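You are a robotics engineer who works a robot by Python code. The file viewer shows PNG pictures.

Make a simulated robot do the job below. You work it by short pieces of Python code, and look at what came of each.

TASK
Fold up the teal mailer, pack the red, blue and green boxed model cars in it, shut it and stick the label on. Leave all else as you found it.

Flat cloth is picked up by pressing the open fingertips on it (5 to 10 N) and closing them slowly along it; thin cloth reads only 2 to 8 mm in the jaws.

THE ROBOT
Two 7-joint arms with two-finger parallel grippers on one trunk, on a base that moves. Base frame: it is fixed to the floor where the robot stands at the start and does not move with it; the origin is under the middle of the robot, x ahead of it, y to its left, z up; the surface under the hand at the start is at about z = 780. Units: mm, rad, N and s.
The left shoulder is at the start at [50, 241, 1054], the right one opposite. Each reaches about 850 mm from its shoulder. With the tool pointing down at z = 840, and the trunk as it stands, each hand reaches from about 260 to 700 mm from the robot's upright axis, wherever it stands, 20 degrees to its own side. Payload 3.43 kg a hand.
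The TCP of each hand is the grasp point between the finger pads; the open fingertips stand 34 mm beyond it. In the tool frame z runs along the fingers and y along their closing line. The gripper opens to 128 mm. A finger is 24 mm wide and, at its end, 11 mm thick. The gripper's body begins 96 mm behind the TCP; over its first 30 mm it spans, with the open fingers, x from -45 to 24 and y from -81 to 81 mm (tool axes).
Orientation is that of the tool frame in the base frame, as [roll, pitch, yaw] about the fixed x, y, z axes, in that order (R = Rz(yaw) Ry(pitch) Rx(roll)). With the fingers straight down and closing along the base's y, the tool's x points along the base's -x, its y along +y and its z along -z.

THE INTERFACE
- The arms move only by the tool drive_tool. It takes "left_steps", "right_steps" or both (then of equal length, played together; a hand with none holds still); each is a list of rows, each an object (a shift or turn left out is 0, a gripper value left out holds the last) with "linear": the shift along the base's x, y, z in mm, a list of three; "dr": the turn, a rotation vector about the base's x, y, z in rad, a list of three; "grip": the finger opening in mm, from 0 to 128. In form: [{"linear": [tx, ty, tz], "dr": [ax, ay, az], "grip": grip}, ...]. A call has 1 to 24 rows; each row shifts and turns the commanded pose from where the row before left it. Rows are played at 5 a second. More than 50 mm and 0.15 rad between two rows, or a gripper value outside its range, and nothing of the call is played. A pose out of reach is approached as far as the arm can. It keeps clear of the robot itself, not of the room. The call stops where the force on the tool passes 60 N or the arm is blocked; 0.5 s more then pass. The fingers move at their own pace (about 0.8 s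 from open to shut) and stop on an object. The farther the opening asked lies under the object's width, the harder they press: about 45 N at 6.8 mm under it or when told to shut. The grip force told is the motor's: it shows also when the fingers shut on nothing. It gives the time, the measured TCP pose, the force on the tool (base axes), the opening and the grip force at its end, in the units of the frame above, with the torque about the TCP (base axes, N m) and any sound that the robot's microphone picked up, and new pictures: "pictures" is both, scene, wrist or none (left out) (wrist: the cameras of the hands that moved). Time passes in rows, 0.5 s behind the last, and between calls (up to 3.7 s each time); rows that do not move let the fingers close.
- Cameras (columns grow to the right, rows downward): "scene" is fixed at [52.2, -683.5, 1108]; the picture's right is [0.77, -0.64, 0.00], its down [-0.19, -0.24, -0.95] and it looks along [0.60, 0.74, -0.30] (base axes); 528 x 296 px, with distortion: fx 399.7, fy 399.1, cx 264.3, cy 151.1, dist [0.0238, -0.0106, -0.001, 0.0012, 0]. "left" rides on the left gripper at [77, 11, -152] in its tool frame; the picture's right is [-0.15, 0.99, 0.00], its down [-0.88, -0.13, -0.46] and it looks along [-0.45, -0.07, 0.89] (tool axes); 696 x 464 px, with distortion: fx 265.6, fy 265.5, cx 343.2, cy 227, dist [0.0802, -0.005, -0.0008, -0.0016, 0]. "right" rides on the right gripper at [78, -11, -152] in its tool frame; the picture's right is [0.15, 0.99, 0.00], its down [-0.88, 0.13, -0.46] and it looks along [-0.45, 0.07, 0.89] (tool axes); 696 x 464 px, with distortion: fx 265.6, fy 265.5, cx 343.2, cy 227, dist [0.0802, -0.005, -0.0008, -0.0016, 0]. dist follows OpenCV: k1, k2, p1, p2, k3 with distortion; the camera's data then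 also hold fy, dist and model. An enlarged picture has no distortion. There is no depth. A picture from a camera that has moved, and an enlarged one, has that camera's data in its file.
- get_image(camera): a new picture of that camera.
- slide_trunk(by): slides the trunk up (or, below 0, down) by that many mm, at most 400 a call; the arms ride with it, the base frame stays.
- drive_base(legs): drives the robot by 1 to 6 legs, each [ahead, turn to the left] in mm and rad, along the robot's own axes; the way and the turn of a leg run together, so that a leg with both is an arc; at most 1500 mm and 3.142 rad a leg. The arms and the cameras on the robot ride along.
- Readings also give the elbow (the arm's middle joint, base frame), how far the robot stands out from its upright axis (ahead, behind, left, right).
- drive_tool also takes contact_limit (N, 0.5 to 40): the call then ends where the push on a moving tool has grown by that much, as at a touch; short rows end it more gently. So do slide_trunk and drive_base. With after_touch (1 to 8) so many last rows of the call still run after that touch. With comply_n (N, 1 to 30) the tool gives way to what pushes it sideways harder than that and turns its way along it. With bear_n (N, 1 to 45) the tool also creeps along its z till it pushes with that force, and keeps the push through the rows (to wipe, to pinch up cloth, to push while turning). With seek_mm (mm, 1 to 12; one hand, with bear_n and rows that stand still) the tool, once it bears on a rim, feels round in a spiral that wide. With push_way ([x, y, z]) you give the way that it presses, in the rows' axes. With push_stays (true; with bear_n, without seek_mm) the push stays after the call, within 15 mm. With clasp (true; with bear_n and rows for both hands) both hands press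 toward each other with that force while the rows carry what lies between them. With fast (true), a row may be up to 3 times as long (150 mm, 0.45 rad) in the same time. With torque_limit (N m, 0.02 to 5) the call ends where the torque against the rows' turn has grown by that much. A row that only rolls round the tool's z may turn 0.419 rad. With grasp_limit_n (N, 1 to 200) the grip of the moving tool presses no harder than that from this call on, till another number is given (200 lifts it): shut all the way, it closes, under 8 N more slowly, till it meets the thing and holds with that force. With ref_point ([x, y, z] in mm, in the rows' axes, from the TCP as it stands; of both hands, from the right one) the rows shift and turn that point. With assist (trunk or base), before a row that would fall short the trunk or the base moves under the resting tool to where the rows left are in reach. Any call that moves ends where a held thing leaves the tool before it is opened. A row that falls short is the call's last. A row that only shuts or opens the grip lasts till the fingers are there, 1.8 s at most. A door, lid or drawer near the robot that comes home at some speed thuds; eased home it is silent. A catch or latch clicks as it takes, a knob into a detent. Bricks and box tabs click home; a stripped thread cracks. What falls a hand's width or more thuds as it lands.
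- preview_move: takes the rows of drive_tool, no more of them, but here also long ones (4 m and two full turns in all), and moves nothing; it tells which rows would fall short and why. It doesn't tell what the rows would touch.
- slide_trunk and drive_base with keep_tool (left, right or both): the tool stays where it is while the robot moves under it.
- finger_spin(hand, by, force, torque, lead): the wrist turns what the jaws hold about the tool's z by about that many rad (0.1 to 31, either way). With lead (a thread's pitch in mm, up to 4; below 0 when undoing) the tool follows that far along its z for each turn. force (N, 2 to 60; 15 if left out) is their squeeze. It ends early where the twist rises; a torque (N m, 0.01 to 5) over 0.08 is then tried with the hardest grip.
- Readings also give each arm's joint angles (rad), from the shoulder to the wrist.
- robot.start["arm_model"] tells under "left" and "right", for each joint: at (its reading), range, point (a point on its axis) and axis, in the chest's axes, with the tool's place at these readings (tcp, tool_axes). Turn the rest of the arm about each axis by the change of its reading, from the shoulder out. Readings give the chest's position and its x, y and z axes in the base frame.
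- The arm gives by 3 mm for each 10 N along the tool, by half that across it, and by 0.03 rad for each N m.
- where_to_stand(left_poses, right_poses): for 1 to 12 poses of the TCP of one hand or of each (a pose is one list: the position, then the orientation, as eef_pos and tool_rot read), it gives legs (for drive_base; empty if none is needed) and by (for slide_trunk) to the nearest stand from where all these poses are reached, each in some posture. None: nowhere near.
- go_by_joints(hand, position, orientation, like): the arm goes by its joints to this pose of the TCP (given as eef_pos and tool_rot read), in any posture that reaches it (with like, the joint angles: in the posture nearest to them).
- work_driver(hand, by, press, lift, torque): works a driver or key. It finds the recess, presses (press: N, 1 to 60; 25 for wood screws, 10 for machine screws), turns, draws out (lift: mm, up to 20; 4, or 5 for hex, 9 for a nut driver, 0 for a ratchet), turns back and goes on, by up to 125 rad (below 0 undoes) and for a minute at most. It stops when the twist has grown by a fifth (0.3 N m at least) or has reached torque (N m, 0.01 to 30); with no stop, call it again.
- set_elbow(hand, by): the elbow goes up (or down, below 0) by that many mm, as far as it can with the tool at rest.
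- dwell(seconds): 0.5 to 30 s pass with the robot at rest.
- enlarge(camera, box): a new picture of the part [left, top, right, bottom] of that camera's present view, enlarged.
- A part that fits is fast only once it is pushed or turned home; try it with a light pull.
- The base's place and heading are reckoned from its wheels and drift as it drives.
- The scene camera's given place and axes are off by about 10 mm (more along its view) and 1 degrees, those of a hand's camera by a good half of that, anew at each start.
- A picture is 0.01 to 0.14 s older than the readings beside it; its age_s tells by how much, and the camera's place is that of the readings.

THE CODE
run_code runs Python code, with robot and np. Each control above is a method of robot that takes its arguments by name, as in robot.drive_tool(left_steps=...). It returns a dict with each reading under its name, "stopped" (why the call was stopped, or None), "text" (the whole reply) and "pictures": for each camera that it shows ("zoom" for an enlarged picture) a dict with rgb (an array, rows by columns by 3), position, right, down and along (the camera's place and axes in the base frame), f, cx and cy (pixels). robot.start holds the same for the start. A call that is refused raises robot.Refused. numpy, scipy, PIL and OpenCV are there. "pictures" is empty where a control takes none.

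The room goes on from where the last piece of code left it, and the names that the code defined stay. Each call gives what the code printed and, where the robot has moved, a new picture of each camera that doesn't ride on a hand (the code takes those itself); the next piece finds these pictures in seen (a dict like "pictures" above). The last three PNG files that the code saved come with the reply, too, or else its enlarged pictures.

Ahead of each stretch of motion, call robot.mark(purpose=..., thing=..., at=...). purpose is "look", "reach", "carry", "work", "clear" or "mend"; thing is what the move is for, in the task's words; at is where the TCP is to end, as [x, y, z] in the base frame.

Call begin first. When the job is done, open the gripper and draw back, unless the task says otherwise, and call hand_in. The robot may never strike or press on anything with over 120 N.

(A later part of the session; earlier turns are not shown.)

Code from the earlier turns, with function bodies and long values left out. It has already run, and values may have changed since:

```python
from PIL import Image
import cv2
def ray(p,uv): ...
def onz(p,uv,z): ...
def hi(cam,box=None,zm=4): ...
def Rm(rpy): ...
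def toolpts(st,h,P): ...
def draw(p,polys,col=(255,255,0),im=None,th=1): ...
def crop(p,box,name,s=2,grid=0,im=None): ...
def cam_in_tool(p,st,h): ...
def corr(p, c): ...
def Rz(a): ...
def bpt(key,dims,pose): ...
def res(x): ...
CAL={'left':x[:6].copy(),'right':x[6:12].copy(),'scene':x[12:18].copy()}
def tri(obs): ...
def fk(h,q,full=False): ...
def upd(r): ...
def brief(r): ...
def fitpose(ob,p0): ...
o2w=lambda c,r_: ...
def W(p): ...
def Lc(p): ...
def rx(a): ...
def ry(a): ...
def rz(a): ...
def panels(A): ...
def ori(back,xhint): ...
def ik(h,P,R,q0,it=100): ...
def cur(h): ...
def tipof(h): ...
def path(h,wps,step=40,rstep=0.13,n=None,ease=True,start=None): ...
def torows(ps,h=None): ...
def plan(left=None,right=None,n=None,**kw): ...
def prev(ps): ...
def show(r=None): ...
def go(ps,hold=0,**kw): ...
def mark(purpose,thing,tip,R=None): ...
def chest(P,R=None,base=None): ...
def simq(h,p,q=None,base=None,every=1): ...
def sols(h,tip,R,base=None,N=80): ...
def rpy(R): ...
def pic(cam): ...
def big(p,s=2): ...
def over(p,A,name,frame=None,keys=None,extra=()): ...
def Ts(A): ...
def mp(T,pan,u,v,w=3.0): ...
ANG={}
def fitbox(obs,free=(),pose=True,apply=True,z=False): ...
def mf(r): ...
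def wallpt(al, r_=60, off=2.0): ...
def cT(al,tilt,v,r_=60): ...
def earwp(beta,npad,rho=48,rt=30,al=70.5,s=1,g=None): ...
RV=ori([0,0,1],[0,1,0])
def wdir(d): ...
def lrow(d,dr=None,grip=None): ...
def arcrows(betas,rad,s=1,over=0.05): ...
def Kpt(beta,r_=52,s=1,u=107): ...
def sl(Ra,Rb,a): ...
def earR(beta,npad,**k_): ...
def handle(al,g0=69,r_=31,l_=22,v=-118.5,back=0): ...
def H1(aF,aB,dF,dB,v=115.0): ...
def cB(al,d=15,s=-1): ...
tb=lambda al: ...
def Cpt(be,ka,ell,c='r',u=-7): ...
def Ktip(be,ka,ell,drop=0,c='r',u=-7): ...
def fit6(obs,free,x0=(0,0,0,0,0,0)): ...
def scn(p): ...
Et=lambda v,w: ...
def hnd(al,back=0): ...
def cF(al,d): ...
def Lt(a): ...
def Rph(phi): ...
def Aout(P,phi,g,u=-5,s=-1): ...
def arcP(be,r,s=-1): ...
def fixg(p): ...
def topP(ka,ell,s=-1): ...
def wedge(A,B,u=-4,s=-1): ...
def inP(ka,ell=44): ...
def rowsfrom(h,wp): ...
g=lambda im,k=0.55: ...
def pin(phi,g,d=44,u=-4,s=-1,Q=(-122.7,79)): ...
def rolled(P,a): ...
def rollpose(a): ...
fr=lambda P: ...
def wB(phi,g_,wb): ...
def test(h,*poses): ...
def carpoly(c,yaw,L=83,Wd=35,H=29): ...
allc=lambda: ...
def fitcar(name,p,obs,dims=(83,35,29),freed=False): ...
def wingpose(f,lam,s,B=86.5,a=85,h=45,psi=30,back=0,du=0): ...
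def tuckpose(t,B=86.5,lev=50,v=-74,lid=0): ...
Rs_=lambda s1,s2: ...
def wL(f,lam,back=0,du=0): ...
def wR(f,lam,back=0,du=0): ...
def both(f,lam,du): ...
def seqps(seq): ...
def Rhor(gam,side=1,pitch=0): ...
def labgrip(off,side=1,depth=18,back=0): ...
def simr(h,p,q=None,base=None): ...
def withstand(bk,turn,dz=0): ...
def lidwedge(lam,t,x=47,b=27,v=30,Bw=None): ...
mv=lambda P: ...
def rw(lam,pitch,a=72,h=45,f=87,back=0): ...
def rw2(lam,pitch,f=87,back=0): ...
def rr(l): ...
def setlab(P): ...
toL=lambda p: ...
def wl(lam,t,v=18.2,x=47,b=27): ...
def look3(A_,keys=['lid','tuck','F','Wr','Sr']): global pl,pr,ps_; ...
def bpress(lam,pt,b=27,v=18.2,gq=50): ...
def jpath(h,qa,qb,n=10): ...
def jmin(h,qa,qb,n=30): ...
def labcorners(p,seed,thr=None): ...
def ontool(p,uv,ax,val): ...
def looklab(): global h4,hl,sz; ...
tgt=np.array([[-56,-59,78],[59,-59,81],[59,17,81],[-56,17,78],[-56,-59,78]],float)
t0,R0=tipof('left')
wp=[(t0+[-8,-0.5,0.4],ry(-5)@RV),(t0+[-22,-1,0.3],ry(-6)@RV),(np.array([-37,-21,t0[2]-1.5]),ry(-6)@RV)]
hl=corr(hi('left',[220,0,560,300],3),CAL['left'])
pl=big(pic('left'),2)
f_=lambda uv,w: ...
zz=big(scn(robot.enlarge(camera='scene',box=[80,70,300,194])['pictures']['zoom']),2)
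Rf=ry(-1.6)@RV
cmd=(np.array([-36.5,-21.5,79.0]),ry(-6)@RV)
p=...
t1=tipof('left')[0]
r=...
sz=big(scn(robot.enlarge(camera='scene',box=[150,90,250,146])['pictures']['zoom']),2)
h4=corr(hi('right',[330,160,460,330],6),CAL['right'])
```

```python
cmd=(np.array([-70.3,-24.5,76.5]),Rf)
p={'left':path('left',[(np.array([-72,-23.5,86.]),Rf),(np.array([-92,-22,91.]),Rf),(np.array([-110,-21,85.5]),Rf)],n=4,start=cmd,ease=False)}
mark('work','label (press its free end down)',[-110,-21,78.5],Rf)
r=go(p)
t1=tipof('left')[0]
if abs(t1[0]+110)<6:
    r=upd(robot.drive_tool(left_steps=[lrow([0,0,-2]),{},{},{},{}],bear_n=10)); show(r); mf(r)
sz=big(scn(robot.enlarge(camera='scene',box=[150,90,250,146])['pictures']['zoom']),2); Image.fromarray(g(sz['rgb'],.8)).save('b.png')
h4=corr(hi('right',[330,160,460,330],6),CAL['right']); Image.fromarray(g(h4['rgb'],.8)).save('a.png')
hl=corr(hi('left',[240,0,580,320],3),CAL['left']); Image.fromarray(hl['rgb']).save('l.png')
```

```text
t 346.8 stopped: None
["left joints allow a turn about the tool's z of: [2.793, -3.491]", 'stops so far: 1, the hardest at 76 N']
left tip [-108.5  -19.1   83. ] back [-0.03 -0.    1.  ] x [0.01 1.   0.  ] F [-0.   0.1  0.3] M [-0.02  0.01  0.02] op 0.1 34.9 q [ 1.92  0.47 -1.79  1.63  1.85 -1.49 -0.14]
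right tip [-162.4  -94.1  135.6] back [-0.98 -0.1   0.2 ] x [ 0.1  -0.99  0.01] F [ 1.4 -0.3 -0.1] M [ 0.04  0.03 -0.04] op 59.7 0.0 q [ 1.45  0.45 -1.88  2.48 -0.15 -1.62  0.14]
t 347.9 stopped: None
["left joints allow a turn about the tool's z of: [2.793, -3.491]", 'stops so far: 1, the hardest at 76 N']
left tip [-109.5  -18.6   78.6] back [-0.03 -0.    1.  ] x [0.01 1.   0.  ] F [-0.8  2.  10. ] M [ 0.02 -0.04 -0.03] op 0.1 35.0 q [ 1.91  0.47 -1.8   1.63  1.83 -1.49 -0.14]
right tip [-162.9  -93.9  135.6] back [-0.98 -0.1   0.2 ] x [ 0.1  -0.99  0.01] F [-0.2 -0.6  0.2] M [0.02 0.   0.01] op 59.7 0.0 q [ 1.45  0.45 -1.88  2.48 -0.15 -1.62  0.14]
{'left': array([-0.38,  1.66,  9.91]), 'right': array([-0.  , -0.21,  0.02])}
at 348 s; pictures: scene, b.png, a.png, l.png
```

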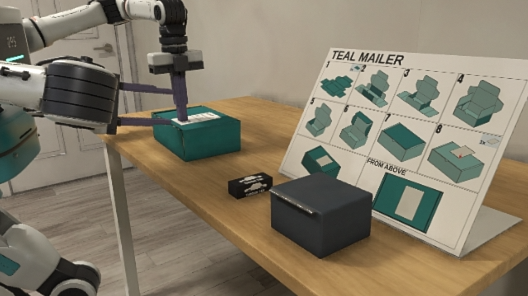

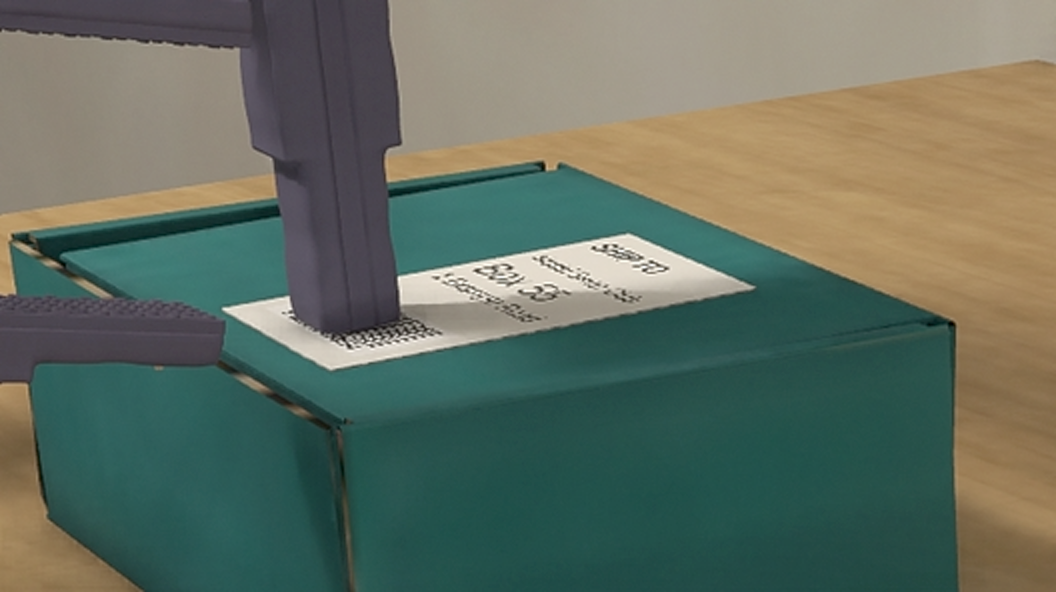

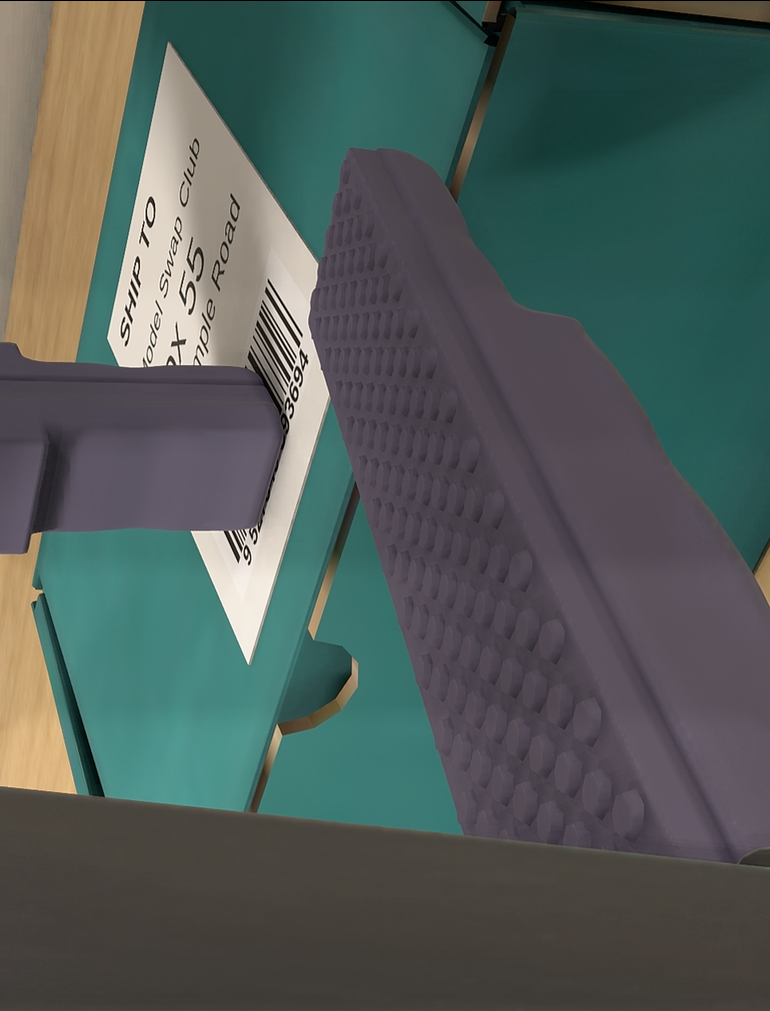

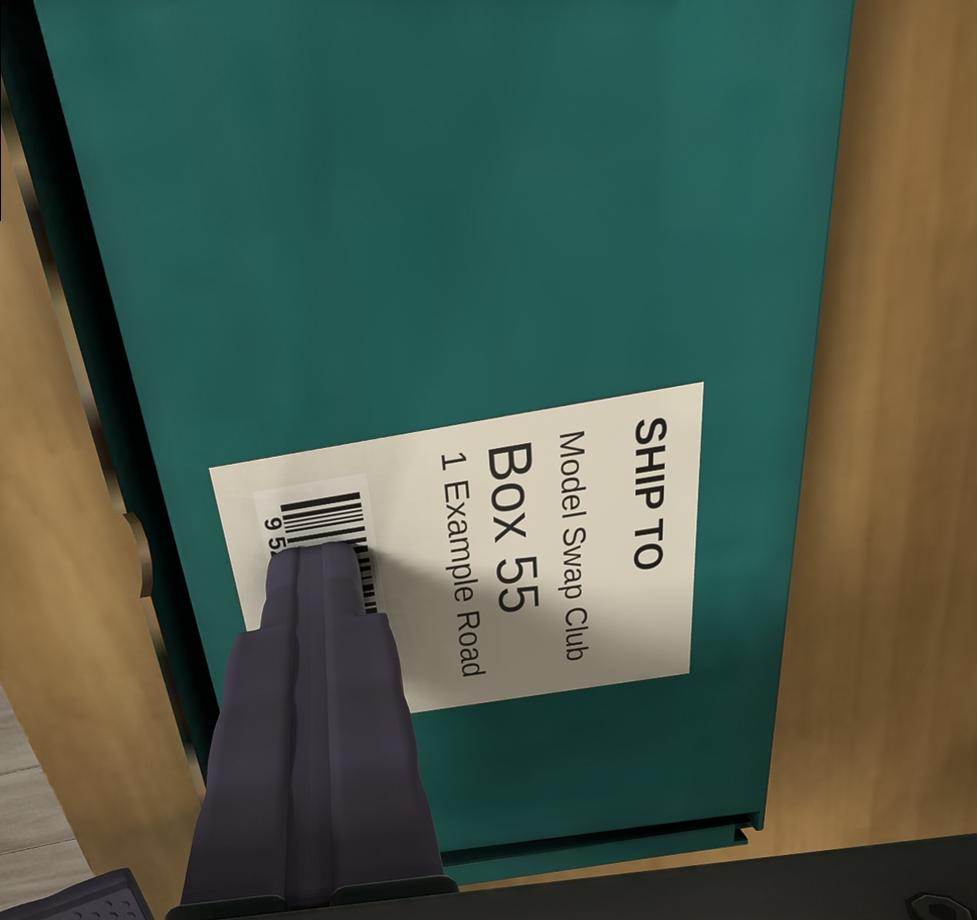

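```python
cmd=(np.array([-109.7,-19.5,75.6]),Rf)
finL=np.array([-90,10,215.]); finR=np.array([-172,-190,190.]); RfR=Rhor(0.1,-1,0.45)
pL=path('left',[(np.array([-109,-19,100.]),Rf,2),(finL,Rf,80)],n=6,start=cmd); pR=path('right',[(finR,RfR,80)],n=6)
p={'left':fixg(pL),'right':fixg(pR)}; prev(p); print(simr('right',p['right']),simr('left',p['left'])); print([(a[0].round(0).tolist(),round(a[2])) for a in p['left']])
```

```text
{'left': 6, 'right': 6} right hand would fall short: row 2, 3, 4, 5, 6 (row 2: joint 4 at its end (1 is at the shoulder); short by 19.0 mm and 0.035 rad; the last pose is in reach with the trunk moved by -50.0 mm; with assist the robot looks for a place from which the rows are in reach)
(array([ 0.623,  0.175, -0.414,  2.493,  0.327, -1.845, -1.21 ]), np.float64(0.065), np.float64(0.02), np.float64(0.38)) (array([ 2.098,  0.48 , -1.691,  1.419,  1.989, -1.758, -0.3  ]), np.float64(0.0), np.float64(0.25), np.float64(0.06))
[([-111.0, -20.0, 110.0], 2), ([-110.0, -19.0, 125.0], 2), ([-109.0, -18.0, 153.0], 15), ([-106.0, -13.0, 181.0], 33), ([-101.0, -6.0, 208.0], 51), ([-95.0, 4.0, 235.0], 70), ([-91.0, 10.0, 249.0], 80)]
at 348 s; pictures: scene
```

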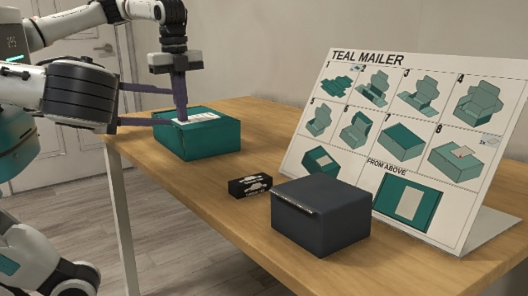

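```python
for finR,RfR in [((-150,-200,200),Rhor(0.1,-1,0.6)),((-160,-190,190),Rhor(0.2,-1,0.75)),((-150,-215,180),Rhor(0.3,-1,0.5)),((-145,-200,180),Rhor(0.1,-1,0.3))]:
    finR=np.array(finR,float); pR=path('right',[(finR,RfR,80)],n=6); p={'left':fixg(pL),'right':fixg(pR)}; print(finR); prev(p); print(simr('right',p['right']))
```

```text
[-150. -200.  200.]
{'left': 6, 'right': 6} right hand would fall short: row 2, 3 (row 2: joint 4 at its end (1 is at the shoulder); short by 17.0 mm and 0.052 rad; another posture of the arm reaches the last pose; with assist the robot looks for a place from which the rows are in reach)
(array([ 1.337,  0.768, -1.008,  2.376,  0.878, -1.494, -0.548]), np.float64(0.031), np.float64(0.03), np.float64(0.29))
[-160. -190.  190.]
{'left': 6, 'right': 6} right hand would fall short: row 2, 3 (row 2: joint 4 at its end (1 is at the shoulder); short by 20.0 mm and 0.087 rad; another posture of the arm reaches the last pose; with assist the robot looks for a place from which the rows are in reach)
(array([ 1.442,  0.772, -1.048,  2.287,  1.12 , -1.467, -0.659]), np.float64(0.032), np.float64(0.03), np.float64(0.31))
[-150. -215.  180.]
{'left': 6, 'right': 6} right hand would fall short: row 2, 3, 4, 5 (row 2: joint 4 at its end (1 is at the shoulder); short by 22.0 mm and 0.052 rad; another posture of the arm reaches the last pose; with assist the robot looks for a place from which the rows are in reach)
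(array([ 1.257,  1.065, -1.092,  2.389,  0.904, -0.991, -0.764]), np.float64(0.04), np.float64(0.03), np.float64(0.29))
[-145. -200.  180.]
{'left': 6, 'right': 6} right hand would fall short: row 2, 3, 4, 5 (row 2: joint 4 at its end (1 is at the shoulder); short by 6.0 mm and 0.0 rad; the last pose is in reach with the trunk moved by -50.0 mm; with assist the robot looks for a place from which the rows are in reach)
(array([ 0.788,  0.752, -0.837,  2.493,  0.289, -1.291, -0.662]), np.float64(0.039), np.float64(0.02), np.float64(0.26))
at 348 s; pictures: scene
```

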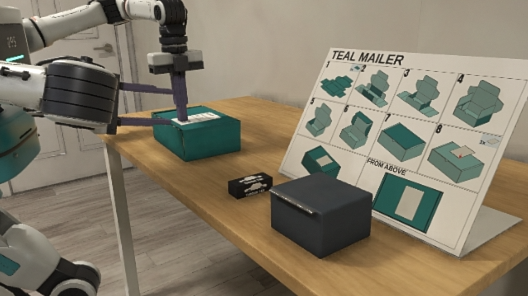

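```python
for finR,RfR in [((-140,-100,220),Rhor(0.1,-1,0.3)),((-135,-105,220),Rhor(0.1,-1,0.4)),((-130,-100,220),Rhor(0.1,-1,0.2))]:
    finR=np.array(finR,float); pR=path('right',[(finR,RfR,80)],n=6); p={'left':fixg(pL),'right':fixg(pR)}; print(finR); rr=prev(p); print(simr('right',p['right']))
    if 'every row' in rr['text']: break
```

```text
[-140. -100.  220.]
{'left': 6, 'right': 6} every row is in reach
(array([ 1.633,  0.496, -1.525,  2.442,  0.395, -1.53 , -0.019]), np.float64(0.003), np.float64(0.03), np.float64(0.11))
at 348 s; pictures: scene
```

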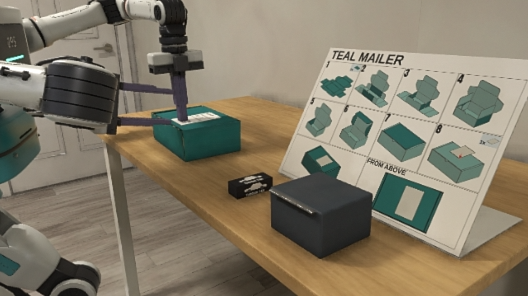

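```python
mark('clear','teal mailer',finL,Rf)
r=go(p)
sz=big(scn(robot.enlarge(camera='scene',box=[145,85,255,165])['pictures']['zoom']),2); Image.fromarray(g(sz['rgb'],.8)).save('b.png')
hl=corr(hi('left',[200,40,500,320],4),CAL['left']); Image.fromarray(g(hl['rgb'],.85)).save('l.png')
pr=big(pic('right'),2); Image.fromarray(pr['rgb']).save('r.png')
```

```text
t 349.5 stopped: None
["left joints allow a turn about the tool's z of: [2.618, -3.665]", "right joints allow a turn about the tool's z of: [4.014, -4.538]", 'stops so far: 1, the hardest at 76 N']
left tip [-89.   10.1 213.9] back [-0.03 -0.    1.  ] x [0.01 1.   0.  ] F [-1.1 -0.2 -0.4] M [-0.02 -0.01  0.02] op 80.7 0.0 q [ 2.09  0.49 -1.69  1.43  1.99 -1.76 -0.3 ]
right tip [-141.1 -103.2  220.1] back [-0.95 -0.1   0.3 ] x [ 0.1  -0.99 -0.  ] F [-1.  -0.1  0.2] M [ 0.02 -0.03 -0.01] op 79.3 0.1 q [ 1.67  0.5  -1.55  2.45  0.41 -1.52  0.02]
at 350 s; pictures: scene, b.png, l.png, r.png
```

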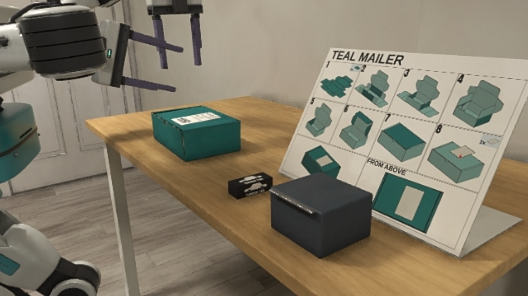

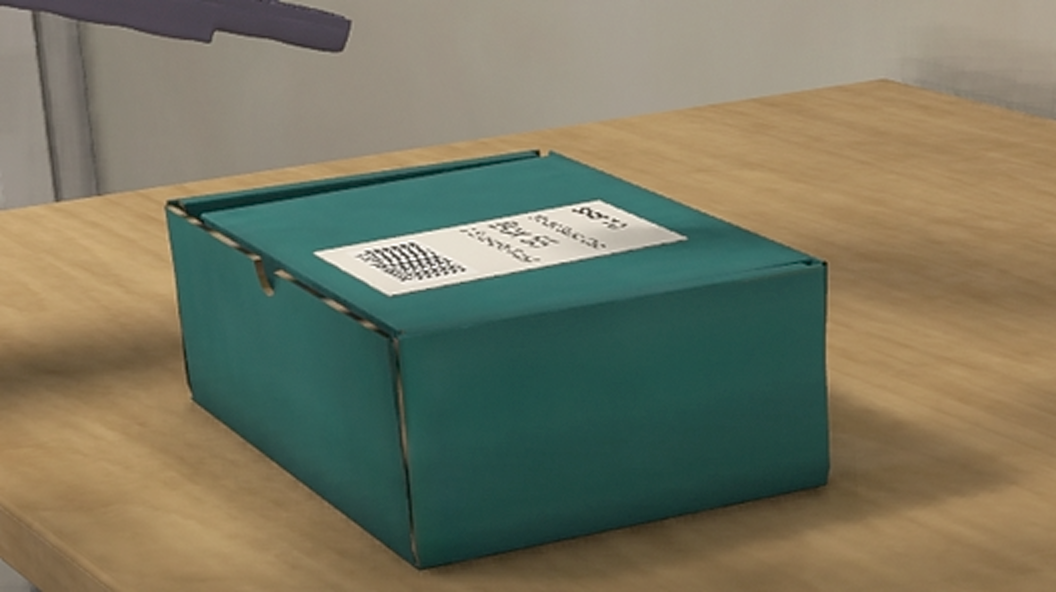

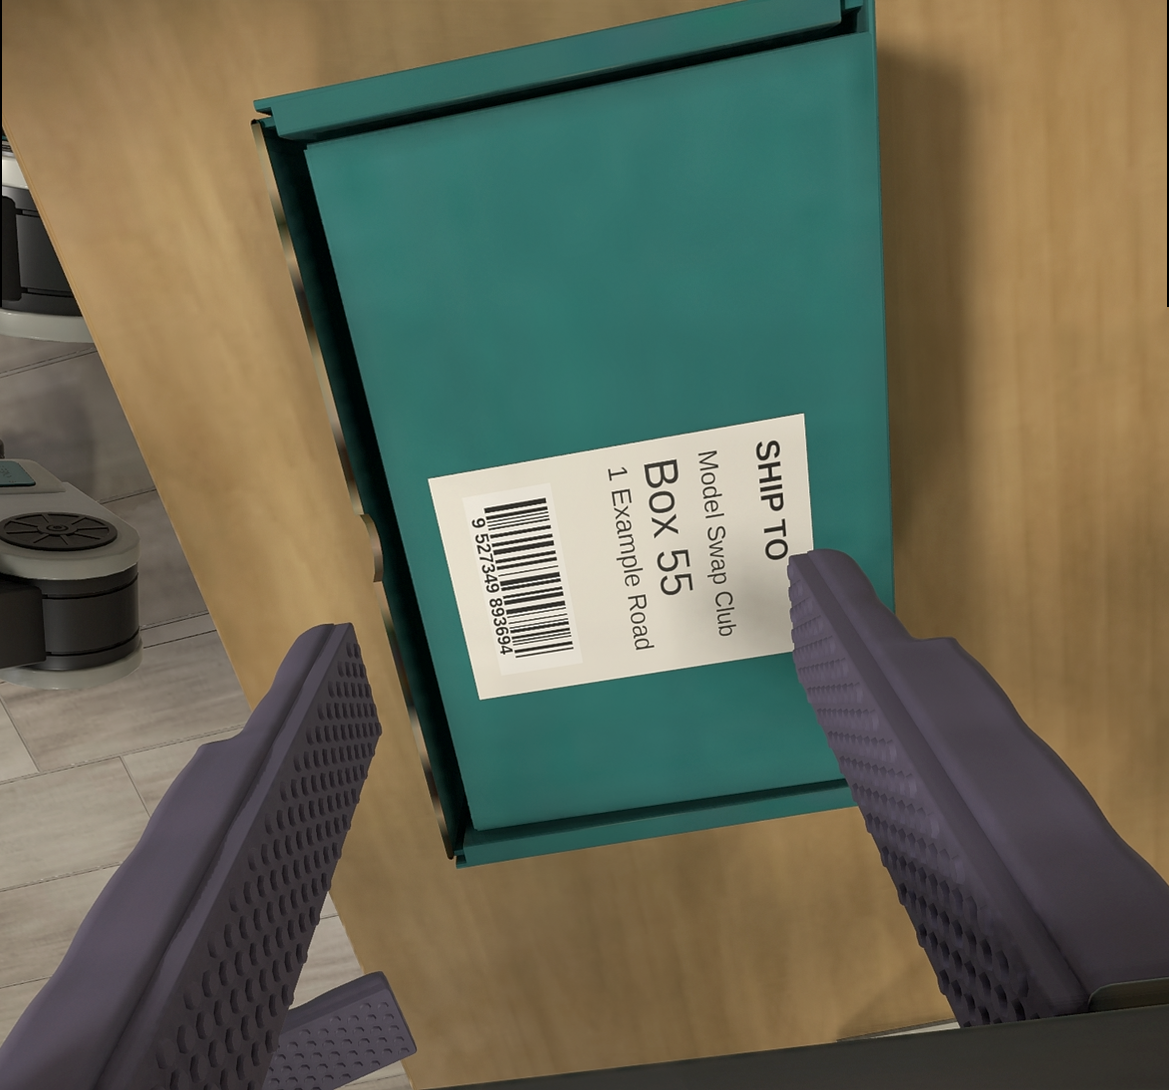

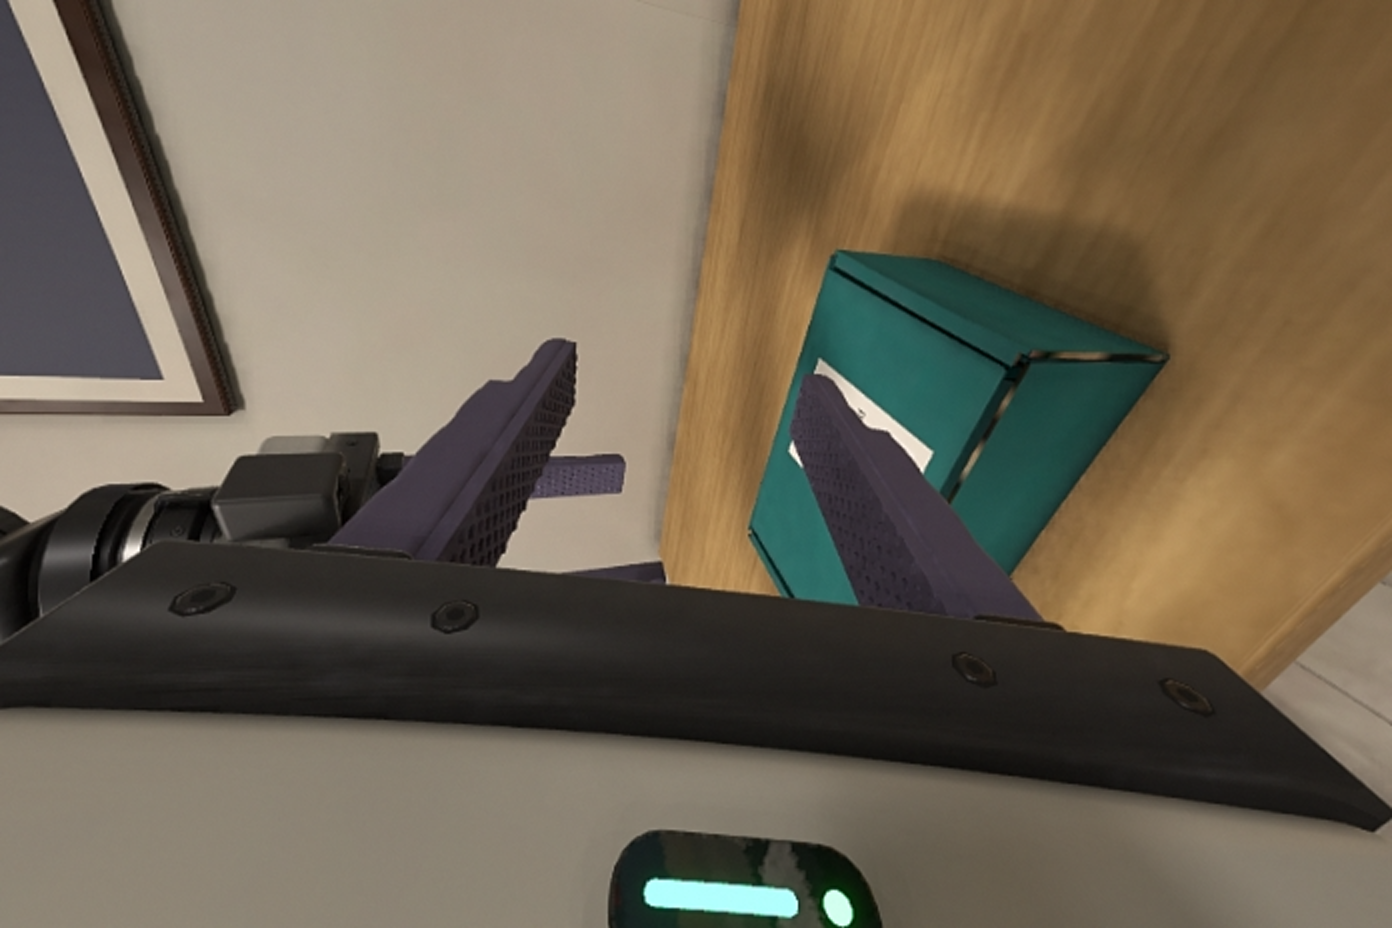

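```python
b0=robot.enlarge(camera='scene',box=[145,85,255,165])['pictures']['zoom']['rgb'].astype(float)
r=upd(robot.dwell(seconds=4)); print(r.get('heard'))
b1=robot.enlarge(camera='scene',box=[145,85,255,165])['pictures']['zoom']['rgb'].astype(float)
d=np.abs(cv2.GaussianBlur(b0,(0,0),1.5)-cv2.GaussianBlur(b1,(0,0),1.5)).max(2); print('max diff',d.max().round(1),'px>20',(d>20).sum())
s0=robot.start['pictures']['scene']['rgb']; s1=robot.get_image(camera='scene')['pictures']['scene']['rgb']
Image.fromarray(cv2.resize(np.vstack([s0,s1]),None,fx=2,fy=2,interpolation=cv2.INTER_CUBIC)).save('a.png')
f_=lambda uv,w:Lc(onz(hl,np.array(uv,float),780+w)).round(1)
Lb=np.r_[f_([[429,478],[480,699]],78.3),f_([[804,414]],81)]; Bx=f_([[255,102],[457,866],[876,40],[893,600]],81); print(Lb,Bx)
```

```text
None
max diff 16.0 px>20 0
[[-129.    15.1   78.3]
 [-128.4  -60.9   78.3]
 [ -15.4   15.7   81. ]] [[-151.6  119.1   81. ]
 [-149.4 -124.2   81. ]
 [   8.4  106.6   81. ]
 [   9.5  -47.7   81. ]]
at 354 s; pictures: scene, a.png
```

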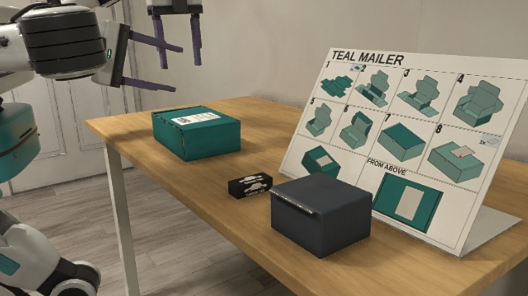

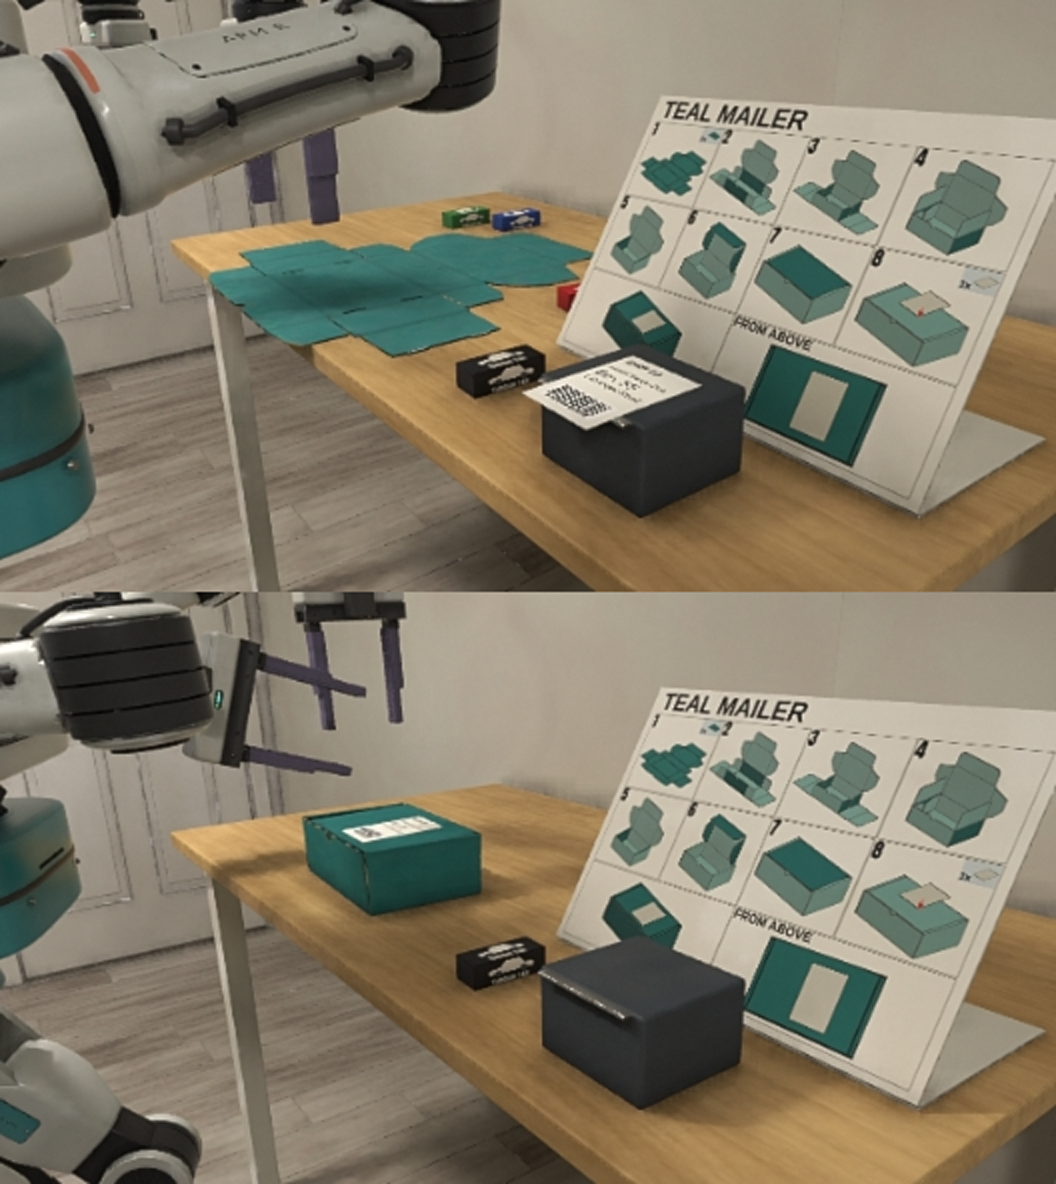

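Request:
hand_in()

```text
Handed in.
```

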